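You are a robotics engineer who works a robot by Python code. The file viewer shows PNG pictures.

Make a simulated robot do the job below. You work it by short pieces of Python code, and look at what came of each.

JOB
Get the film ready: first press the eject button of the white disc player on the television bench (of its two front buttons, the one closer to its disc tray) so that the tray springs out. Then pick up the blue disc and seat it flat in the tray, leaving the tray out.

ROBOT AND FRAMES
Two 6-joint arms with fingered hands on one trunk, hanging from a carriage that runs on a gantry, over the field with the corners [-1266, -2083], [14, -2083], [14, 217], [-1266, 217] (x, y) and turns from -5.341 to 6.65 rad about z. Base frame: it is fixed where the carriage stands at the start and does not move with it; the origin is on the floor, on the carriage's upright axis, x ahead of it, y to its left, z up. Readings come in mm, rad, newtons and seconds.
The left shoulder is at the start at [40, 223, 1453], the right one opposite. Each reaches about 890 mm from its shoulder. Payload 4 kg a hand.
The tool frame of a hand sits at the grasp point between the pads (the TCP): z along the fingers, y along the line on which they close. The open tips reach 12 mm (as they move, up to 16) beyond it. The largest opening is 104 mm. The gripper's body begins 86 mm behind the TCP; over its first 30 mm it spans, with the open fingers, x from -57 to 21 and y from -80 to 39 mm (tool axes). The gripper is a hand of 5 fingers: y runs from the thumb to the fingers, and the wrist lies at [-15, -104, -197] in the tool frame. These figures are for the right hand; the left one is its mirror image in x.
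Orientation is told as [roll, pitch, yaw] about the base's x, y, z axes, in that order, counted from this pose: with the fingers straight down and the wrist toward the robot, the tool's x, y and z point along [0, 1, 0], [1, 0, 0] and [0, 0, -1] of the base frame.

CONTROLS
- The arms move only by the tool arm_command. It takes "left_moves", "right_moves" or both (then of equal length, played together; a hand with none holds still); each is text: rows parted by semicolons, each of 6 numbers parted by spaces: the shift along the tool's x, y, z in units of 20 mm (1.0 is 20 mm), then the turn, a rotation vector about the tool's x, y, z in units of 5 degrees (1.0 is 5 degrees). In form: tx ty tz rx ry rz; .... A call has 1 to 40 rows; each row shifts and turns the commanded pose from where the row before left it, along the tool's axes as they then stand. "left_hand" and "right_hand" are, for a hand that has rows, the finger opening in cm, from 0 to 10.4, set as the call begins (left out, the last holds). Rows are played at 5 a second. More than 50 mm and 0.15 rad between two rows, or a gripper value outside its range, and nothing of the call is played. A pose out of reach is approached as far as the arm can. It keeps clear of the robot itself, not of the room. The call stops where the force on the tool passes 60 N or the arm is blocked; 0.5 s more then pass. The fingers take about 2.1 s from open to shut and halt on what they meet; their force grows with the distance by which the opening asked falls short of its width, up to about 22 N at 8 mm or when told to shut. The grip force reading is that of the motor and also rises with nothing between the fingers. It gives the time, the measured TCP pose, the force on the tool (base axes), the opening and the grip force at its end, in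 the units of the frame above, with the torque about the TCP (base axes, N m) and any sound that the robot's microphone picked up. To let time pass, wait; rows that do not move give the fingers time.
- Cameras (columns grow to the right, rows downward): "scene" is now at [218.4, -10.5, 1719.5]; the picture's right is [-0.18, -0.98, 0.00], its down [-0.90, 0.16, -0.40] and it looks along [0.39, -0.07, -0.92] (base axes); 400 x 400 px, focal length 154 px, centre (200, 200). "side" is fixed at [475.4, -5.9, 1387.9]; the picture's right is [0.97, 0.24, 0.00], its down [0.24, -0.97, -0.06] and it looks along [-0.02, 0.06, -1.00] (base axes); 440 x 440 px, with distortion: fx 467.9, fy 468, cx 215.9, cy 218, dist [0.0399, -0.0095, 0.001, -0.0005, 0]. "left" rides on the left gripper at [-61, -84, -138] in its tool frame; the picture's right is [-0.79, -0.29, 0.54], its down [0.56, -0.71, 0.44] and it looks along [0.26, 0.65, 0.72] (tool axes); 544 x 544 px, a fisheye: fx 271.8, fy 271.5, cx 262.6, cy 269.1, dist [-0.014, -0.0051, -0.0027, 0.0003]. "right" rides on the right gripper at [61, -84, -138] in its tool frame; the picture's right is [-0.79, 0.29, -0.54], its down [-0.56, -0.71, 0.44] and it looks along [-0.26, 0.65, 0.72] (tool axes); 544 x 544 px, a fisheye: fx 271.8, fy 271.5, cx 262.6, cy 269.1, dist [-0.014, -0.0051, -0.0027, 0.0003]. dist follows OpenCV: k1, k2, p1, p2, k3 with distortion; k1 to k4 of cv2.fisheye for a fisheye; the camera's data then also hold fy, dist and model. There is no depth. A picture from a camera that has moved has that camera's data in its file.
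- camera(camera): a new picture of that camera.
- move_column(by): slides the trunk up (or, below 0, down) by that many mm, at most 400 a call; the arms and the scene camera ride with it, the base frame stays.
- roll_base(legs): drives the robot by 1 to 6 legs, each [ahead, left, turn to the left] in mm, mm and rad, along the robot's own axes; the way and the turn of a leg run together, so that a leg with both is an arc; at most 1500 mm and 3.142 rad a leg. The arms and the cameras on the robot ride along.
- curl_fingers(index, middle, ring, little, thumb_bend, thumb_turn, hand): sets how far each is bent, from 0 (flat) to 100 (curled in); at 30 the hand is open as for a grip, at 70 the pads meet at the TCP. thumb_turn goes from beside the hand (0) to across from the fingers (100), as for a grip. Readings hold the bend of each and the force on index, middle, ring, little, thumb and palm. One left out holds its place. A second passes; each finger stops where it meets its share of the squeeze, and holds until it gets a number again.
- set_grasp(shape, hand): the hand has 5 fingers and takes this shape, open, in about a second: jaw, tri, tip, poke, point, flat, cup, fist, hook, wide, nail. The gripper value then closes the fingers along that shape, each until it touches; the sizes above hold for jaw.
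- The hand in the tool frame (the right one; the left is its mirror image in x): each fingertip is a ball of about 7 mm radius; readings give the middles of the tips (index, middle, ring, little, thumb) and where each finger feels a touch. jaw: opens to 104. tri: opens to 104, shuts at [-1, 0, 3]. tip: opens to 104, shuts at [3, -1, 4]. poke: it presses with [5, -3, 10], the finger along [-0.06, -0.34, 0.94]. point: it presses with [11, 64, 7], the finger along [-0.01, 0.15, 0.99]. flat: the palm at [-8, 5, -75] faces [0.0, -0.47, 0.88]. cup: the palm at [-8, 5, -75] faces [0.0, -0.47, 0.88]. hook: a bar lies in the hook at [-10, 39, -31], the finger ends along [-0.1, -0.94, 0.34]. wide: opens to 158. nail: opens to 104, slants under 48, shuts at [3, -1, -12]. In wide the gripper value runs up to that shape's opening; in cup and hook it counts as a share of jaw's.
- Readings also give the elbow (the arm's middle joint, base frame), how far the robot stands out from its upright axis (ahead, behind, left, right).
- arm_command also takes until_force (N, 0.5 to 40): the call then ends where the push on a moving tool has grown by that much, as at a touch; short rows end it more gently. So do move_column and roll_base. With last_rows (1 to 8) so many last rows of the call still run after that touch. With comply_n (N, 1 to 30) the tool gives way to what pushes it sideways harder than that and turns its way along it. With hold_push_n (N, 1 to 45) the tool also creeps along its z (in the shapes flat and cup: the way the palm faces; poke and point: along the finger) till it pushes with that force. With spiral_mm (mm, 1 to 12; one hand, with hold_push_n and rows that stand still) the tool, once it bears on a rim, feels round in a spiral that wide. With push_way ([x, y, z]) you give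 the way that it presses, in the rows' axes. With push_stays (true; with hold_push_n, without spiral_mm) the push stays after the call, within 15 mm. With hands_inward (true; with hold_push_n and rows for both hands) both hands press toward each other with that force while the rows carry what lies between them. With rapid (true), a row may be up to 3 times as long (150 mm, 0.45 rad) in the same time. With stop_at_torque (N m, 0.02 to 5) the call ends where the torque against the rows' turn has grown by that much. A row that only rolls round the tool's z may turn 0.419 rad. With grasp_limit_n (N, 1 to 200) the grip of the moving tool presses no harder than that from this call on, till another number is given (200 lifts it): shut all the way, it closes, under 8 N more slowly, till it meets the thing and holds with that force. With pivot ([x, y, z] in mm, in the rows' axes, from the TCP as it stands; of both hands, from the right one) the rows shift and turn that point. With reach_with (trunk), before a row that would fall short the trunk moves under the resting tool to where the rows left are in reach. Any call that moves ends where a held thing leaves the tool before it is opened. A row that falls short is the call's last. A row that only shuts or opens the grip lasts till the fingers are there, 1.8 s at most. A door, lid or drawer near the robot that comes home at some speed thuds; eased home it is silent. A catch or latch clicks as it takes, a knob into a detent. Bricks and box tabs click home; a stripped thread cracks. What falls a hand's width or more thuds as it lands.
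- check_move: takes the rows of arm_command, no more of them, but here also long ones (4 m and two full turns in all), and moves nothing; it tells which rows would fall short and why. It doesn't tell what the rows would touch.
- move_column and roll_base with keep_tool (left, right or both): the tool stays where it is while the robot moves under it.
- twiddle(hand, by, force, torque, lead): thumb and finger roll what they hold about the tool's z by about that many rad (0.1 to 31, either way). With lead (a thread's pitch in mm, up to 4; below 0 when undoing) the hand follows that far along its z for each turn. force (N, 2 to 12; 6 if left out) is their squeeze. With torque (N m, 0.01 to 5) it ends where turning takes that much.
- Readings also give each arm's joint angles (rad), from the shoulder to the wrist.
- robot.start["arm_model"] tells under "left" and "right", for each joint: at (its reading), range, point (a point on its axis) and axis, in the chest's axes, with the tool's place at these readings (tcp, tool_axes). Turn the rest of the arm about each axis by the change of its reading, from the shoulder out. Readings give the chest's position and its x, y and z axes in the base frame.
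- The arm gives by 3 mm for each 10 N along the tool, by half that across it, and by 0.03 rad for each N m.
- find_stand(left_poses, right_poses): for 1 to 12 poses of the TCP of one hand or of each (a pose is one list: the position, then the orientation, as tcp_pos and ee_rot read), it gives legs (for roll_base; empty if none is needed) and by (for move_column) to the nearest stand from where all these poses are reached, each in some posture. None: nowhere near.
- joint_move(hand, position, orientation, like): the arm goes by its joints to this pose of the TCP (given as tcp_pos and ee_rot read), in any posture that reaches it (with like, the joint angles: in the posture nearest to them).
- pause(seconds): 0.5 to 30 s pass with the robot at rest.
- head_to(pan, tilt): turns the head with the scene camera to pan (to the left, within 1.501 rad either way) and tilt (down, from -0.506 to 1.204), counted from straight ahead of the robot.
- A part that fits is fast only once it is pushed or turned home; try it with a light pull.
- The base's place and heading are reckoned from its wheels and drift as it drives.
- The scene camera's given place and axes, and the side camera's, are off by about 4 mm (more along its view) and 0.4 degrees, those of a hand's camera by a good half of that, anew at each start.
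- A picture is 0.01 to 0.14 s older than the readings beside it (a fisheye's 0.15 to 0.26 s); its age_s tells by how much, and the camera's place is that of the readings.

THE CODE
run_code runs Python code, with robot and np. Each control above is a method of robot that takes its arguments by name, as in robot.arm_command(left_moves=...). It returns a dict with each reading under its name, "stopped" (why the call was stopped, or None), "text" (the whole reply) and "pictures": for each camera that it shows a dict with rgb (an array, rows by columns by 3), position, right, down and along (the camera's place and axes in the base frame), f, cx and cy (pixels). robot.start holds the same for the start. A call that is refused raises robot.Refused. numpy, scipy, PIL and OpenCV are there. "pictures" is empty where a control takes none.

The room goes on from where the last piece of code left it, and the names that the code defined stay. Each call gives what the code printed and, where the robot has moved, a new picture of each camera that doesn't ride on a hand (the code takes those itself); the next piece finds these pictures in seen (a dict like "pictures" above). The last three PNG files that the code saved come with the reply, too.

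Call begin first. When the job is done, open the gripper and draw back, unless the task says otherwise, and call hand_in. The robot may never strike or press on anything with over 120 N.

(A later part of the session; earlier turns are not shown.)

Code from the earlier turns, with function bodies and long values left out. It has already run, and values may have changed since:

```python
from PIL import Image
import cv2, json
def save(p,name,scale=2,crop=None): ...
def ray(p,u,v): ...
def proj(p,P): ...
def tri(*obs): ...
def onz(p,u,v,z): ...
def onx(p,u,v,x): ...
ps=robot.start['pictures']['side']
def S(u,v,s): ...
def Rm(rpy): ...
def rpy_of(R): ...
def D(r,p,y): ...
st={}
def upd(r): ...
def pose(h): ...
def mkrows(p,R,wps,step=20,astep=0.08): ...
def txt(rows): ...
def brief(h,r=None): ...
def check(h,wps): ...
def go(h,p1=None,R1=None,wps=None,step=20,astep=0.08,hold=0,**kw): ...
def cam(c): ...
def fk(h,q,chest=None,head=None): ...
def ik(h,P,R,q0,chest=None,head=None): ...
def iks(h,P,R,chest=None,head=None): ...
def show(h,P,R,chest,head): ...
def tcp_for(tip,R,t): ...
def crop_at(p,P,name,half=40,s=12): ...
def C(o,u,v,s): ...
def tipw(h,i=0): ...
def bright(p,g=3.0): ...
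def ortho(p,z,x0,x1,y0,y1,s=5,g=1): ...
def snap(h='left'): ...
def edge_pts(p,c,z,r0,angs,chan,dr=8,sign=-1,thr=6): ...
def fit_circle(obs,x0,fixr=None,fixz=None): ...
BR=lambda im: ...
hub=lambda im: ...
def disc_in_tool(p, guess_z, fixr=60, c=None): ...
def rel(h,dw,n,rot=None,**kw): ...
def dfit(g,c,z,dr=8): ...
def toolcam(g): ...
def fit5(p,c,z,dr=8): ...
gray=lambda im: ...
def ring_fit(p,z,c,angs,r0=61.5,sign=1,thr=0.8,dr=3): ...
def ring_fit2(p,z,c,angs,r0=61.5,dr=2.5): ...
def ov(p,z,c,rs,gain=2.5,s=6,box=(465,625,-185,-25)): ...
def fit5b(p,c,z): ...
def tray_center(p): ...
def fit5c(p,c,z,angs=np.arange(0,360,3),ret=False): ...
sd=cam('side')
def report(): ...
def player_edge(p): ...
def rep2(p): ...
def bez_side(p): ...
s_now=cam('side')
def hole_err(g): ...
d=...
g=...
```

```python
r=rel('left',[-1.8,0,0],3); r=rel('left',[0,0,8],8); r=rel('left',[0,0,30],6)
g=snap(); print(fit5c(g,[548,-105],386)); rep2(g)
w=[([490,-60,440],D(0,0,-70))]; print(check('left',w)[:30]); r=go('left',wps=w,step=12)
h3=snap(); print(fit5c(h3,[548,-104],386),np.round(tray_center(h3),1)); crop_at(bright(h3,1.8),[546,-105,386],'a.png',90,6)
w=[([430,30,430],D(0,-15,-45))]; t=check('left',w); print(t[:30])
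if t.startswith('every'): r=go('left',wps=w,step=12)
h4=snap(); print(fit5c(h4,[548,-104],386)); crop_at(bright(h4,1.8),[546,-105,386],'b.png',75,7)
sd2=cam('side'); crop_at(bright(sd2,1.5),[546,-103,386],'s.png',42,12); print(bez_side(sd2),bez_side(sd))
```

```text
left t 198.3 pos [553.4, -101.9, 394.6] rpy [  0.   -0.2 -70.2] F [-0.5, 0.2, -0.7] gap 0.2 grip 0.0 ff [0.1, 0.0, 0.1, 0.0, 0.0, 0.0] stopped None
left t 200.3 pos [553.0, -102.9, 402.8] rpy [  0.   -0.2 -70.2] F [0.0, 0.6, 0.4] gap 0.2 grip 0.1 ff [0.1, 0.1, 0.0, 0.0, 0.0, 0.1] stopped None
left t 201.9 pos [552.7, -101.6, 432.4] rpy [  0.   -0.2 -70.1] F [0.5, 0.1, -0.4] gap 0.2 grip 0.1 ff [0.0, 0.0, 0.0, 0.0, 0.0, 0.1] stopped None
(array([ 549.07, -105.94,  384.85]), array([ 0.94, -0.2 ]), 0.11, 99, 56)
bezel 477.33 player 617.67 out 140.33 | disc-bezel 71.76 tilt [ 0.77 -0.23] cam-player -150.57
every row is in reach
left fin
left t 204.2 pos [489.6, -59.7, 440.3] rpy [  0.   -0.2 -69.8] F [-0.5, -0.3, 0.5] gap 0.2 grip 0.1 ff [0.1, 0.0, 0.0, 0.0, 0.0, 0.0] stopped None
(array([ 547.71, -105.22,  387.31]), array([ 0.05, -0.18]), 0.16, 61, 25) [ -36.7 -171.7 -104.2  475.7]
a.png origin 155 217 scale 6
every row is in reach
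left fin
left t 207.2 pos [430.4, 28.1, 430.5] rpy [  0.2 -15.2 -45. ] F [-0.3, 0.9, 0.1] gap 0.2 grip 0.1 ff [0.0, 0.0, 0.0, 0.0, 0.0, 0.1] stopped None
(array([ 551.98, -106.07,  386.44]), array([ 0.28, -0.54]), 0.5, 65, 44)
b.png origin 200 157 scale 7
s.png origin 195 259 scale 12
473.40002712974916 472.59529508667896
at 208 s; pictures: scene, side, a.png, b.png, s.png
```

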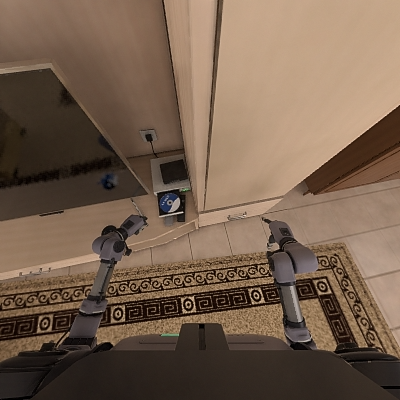

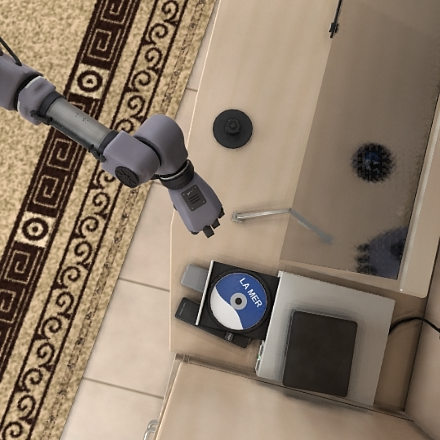

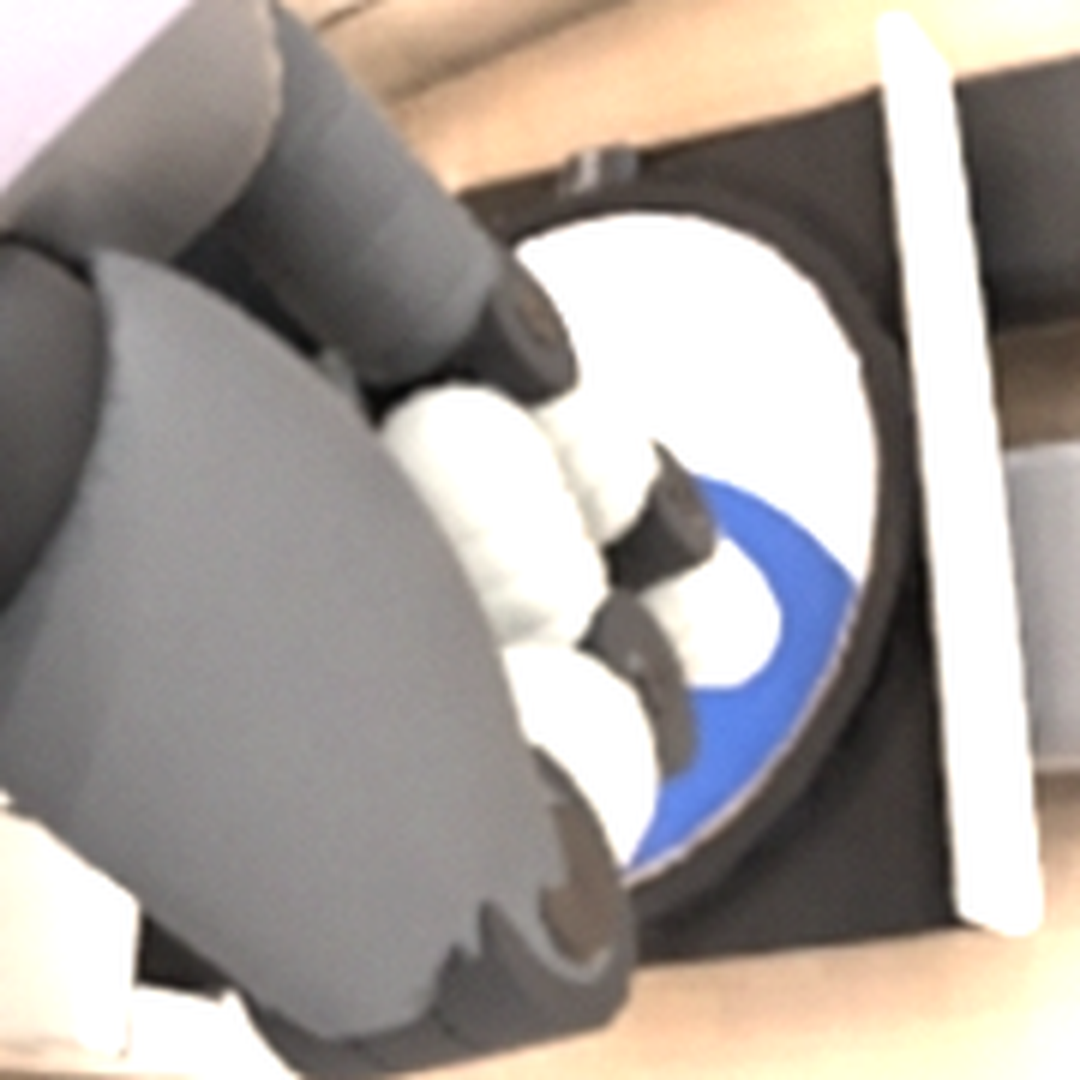

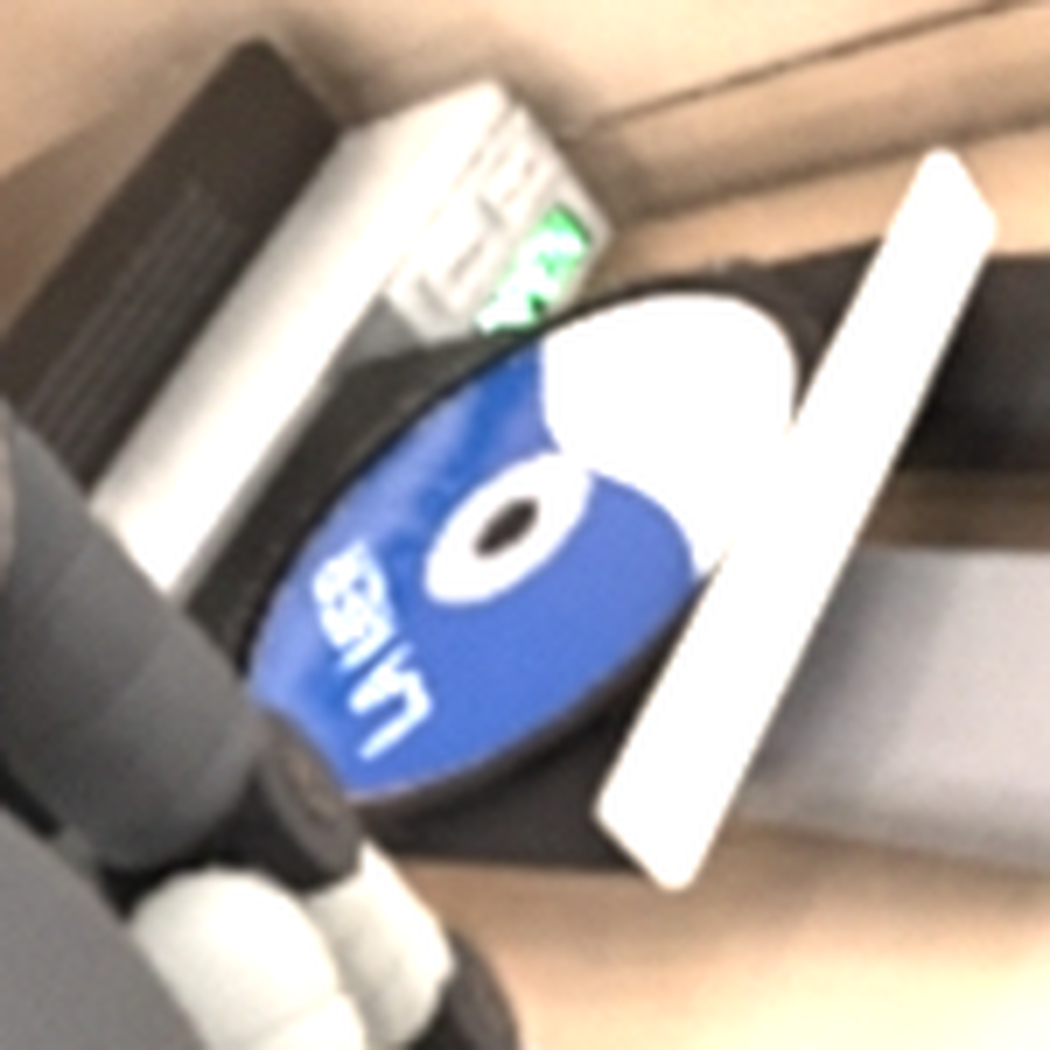

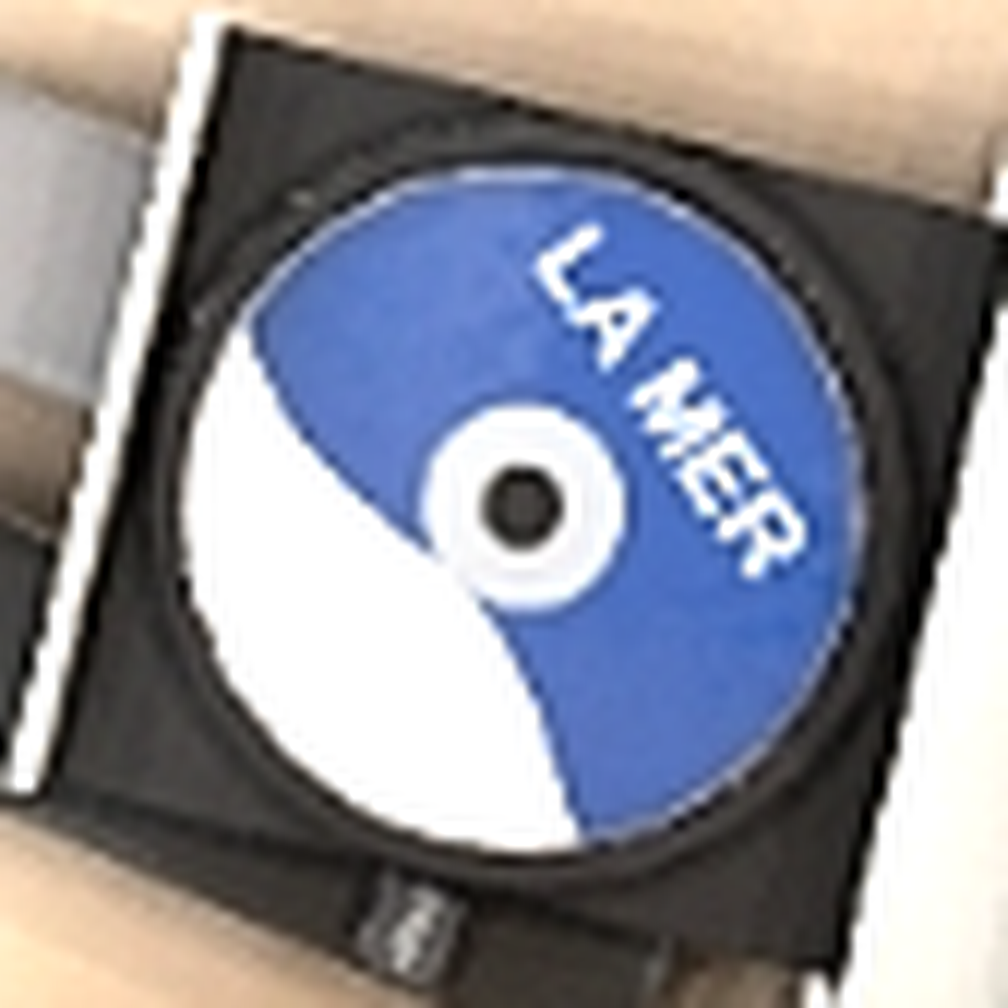

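```python
r=go('left',[430,30,455],D(0,0,-55),step=12)
r=upd(robot.set_grasp(shape='wide',hand='left')); upd(robot.pause(seconds=1))
out=[]
for P,Rv in(([515,-35,430],D(0,0,-80)),([490,-75,440],D(0,-5,-50))):
    w=[(P,Rv)]; t=check('left',w); print(t)
    if t.startswith('every'):
        r=go('left',wps=w,step=10); h=snap(); out.append(h); print(fit5c(h,[548,-105],386),np.round(tray_center(h),1))
for i,h in enumerate(out): crop_at(bright(h,2.2),[546,-105,386],'v%d.png'%i,90,6)
```

```text
left t 209.2 pos [429.1, 31.1, 456.2] rpy [ -0.1   0.  -55.1] F [-1.0, 0.7, -0.8] gap 0.2 grip 0.1 ff [0.1, 0.0, 0.0, 0.1, 0.0, 0.0] stopped None
every row is in reach
left fingertips at the last pose, as now bent (base frame): [[516.0, -121.0, 445.0], [540.0, -117.0, 444.0], [564.0, -113.0, 448.0], [588.0, -99.0, 465.0], [500.0, 49.0, 442.0]]
left t 214.1 pos [514.4, -35.8, 427.7] rpy [  0.1  -0.3 -79.7] F [0.3, -0.5, 0.1] gap 157.8 grip 0.1 ff [0.0, 0.1, 0.0, 0.0, 0.0, 0.0] stopped None
(array([ 549.59, -104.87,  385.79]), array([ 0.06, -0.49]), 0.15, 83, 55) [ -34.3 -170.2 -102.2  477.5]
every row is in reach
left fingertips at the last pose, as now bent (base frame): [[533.0, -147.0, 464.0], [552.0, -133.0, 463.0], [571.0, -117.0, 467.0], [583.0, -92.0, 483.0], [436.0, -8.0, 447.0]]
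left t 216.6 pos [491.3, -72.8, 439.7] rpy [  0.2  -4.8 -50.3] F [0.3, 0.4, 0.5] gap 157.8 grip 0.1 ff [0.1, 0.1, 0.0, 0.0, 0.0, 0.0] stopped None
(array([ 549.74, -105.22,  385.55]), array([ 0.29, -0.56]), 0.14, 81, 56) [ -36.  -172.8 -104.4  476.2]
v0.png origin 161 188 scale 6
v1.png origin 173 215 scale 6
at 217 s; pictures: scene, side, v0.png, v1.png
```

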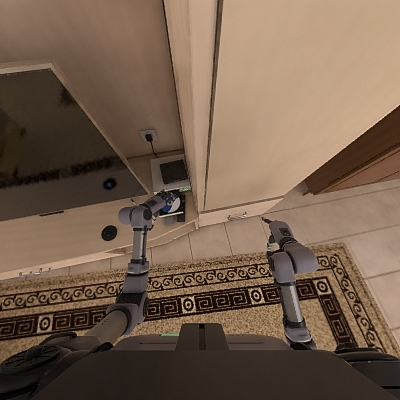

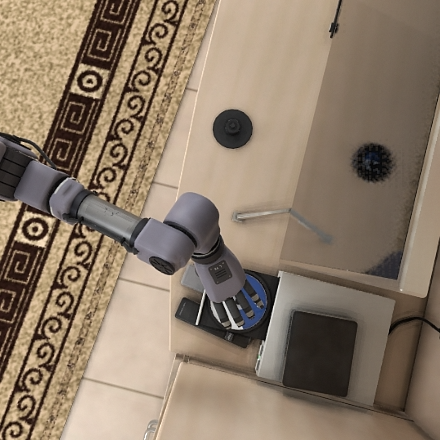

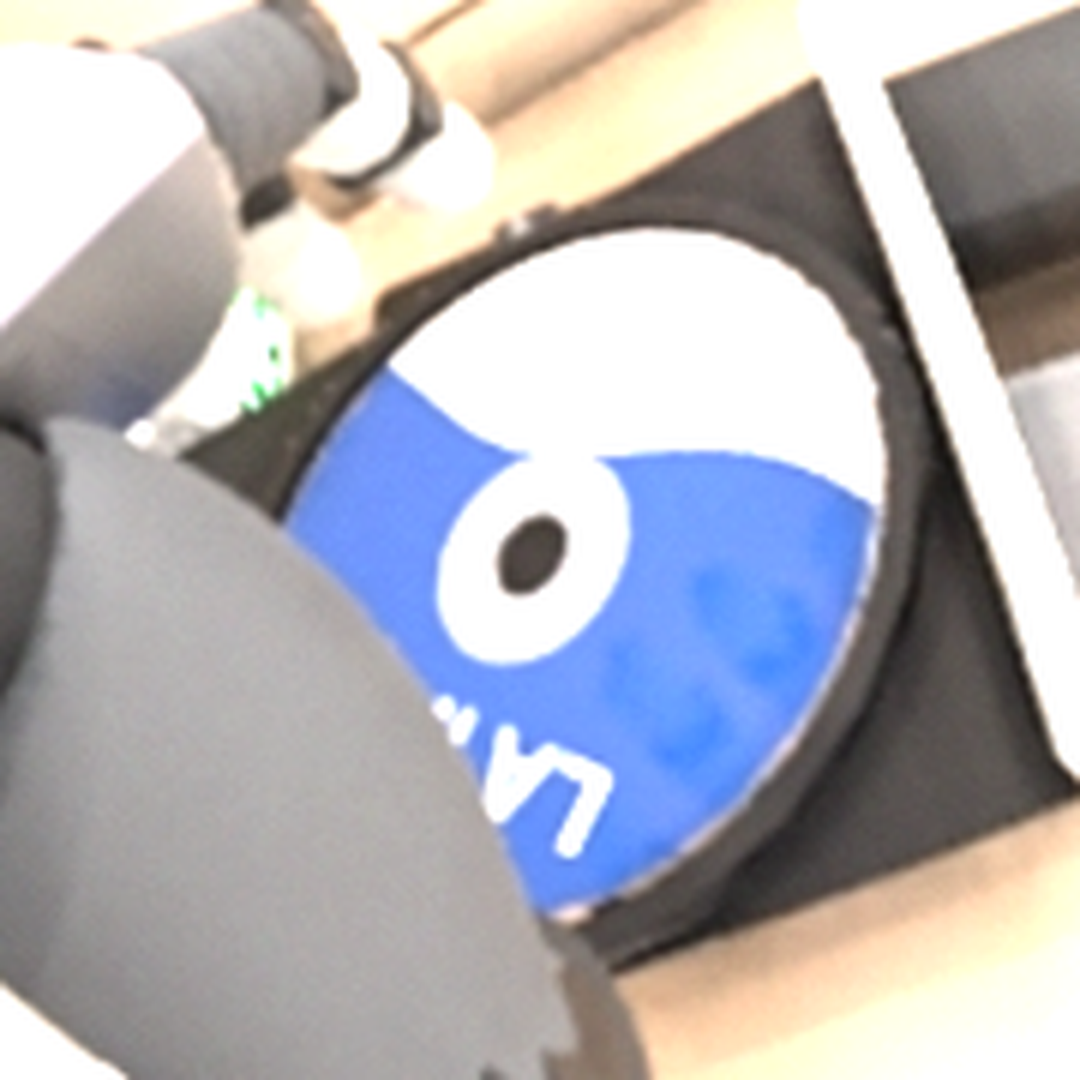

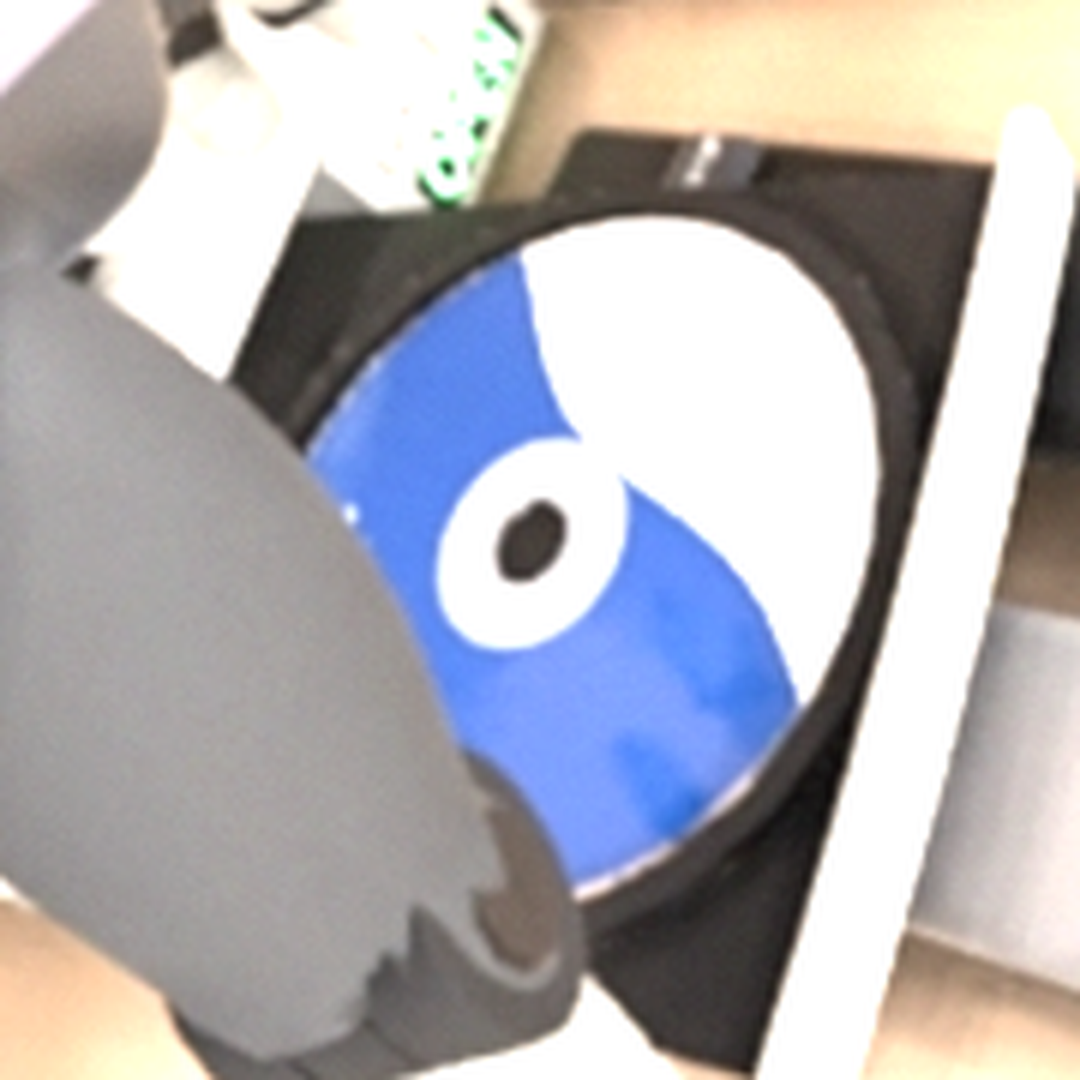

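```python
w=[([480,-55,490],D(0,0,-50)),([370,90,530],D(0,0,-25))]; t=check('left',w); print(t[:60])
if t.startswith('every'): r=go('left',wps=w,step=15)
r=upd(robot.set_grasp(shape='jaw',hand='right')); r=upd(robot.pause(seconds=3)); brief('left'); brief('right')
sf=cam('side'); print('bezel',bez_side(sf))
Image.fromarray(np.hstack([cv2.resize(np.asarray(p['rgb'])[70:420,150:420],None,fx=2.6,fy=2.6,interpolation=cv2.INTER_CUBIC) for p in(ps,sf)])).save('s.png')
lf=cam('left'); crop_at(lf,[570,-130,386],'l.png',60,8)
```

```text
every row is in reach
left fingertips at the last pose, as n
left t 221.0 pos [372.0, 88.8, 530.8] rpy [ -0.1  -0.1 -25.1] F [-0.2, 0.7, -0.1] gap 157.8 grip 0.2 ff [0.1, 0.1, 0.1, 0.0, 0.0, 0.1] stopped None
left t 224.9 pos [372.2, 88.3, 530.6] rpy [ -0.1   0.1 -25.1] F [0.5, -0.7, 0.4] gap 157.8 grip 0.1 ff [0.0, 0.1, 0.0, 0.0, 0.0, 0.0] stopped None
right t 224.9 pos [260.3, -541.0, 518.6] rpy [  0.1  -5.2 -11.5] F [-0.2, 0.6, 0.0] gap 98.8 grip 0.1 ff [0.1, 0.1, 0.0, 0.0, 0.1, 0.0] stopped None
bezel 473.3461980558342
l.png origin 258 113 scale 8
at 225 s; pictures: scene, side, s.png, l.png
```

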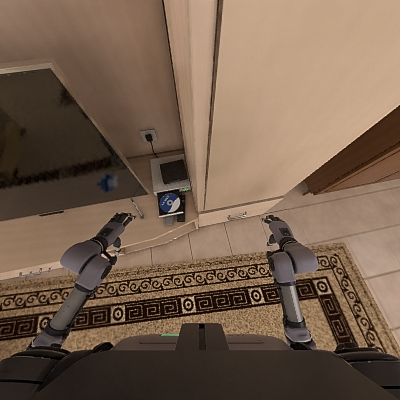

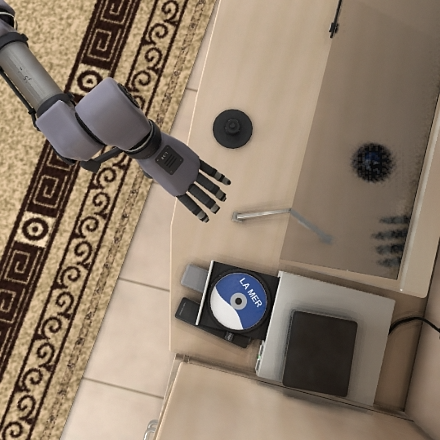

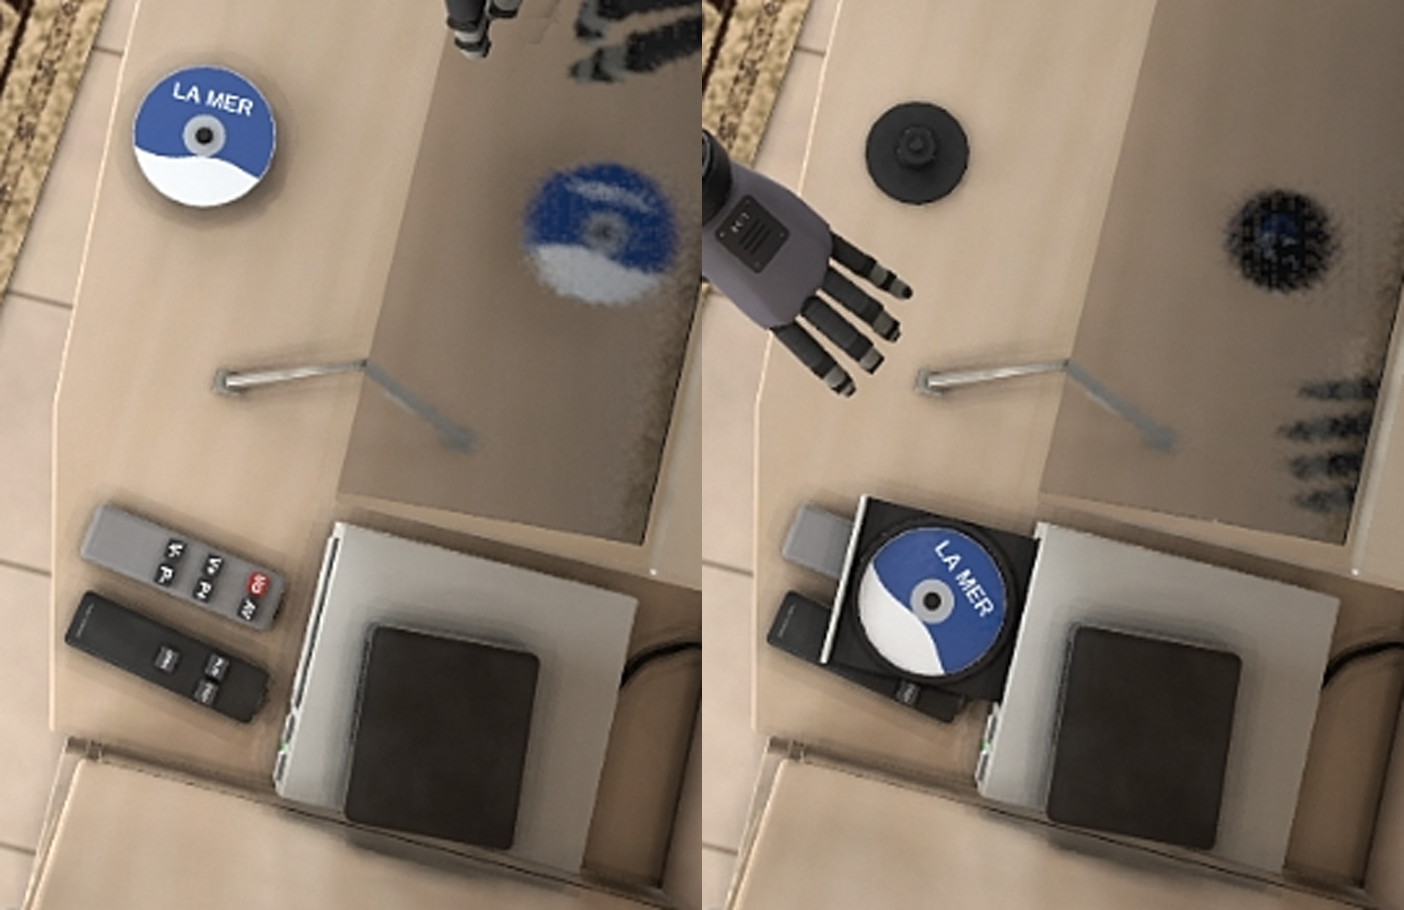

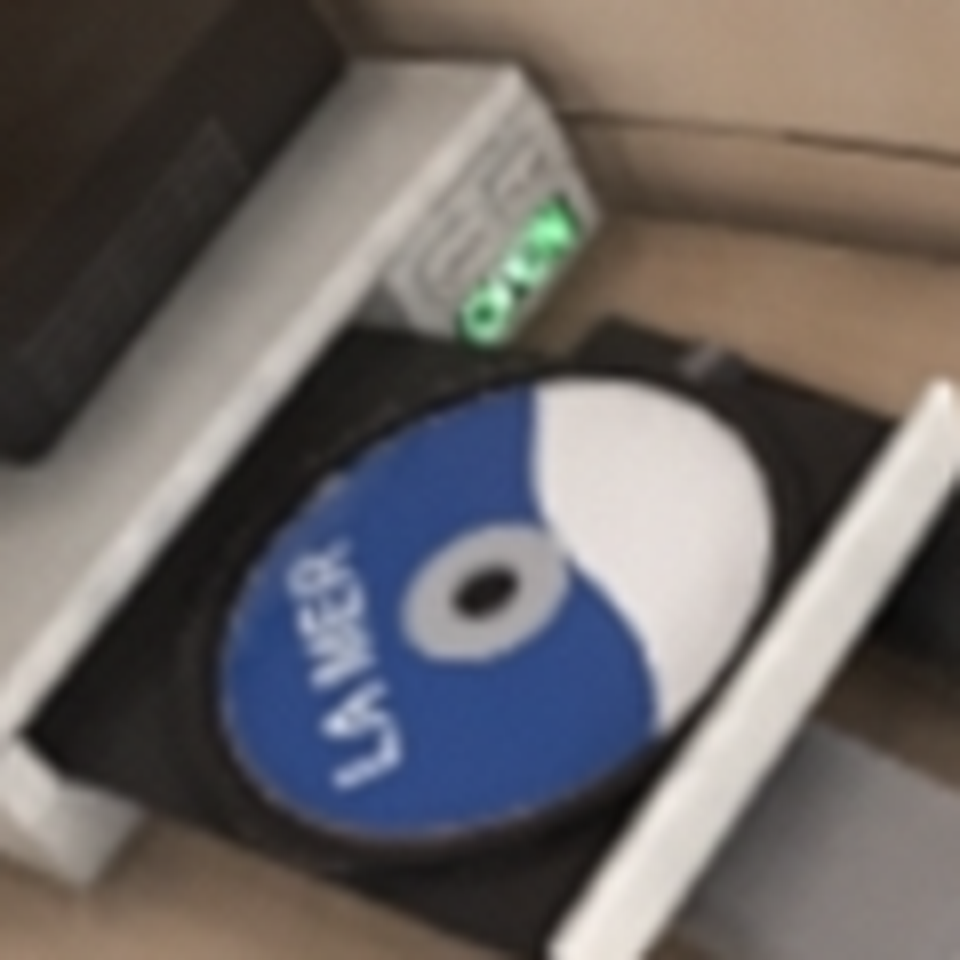

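Request:
hand_in()

```text
Handed in.
```

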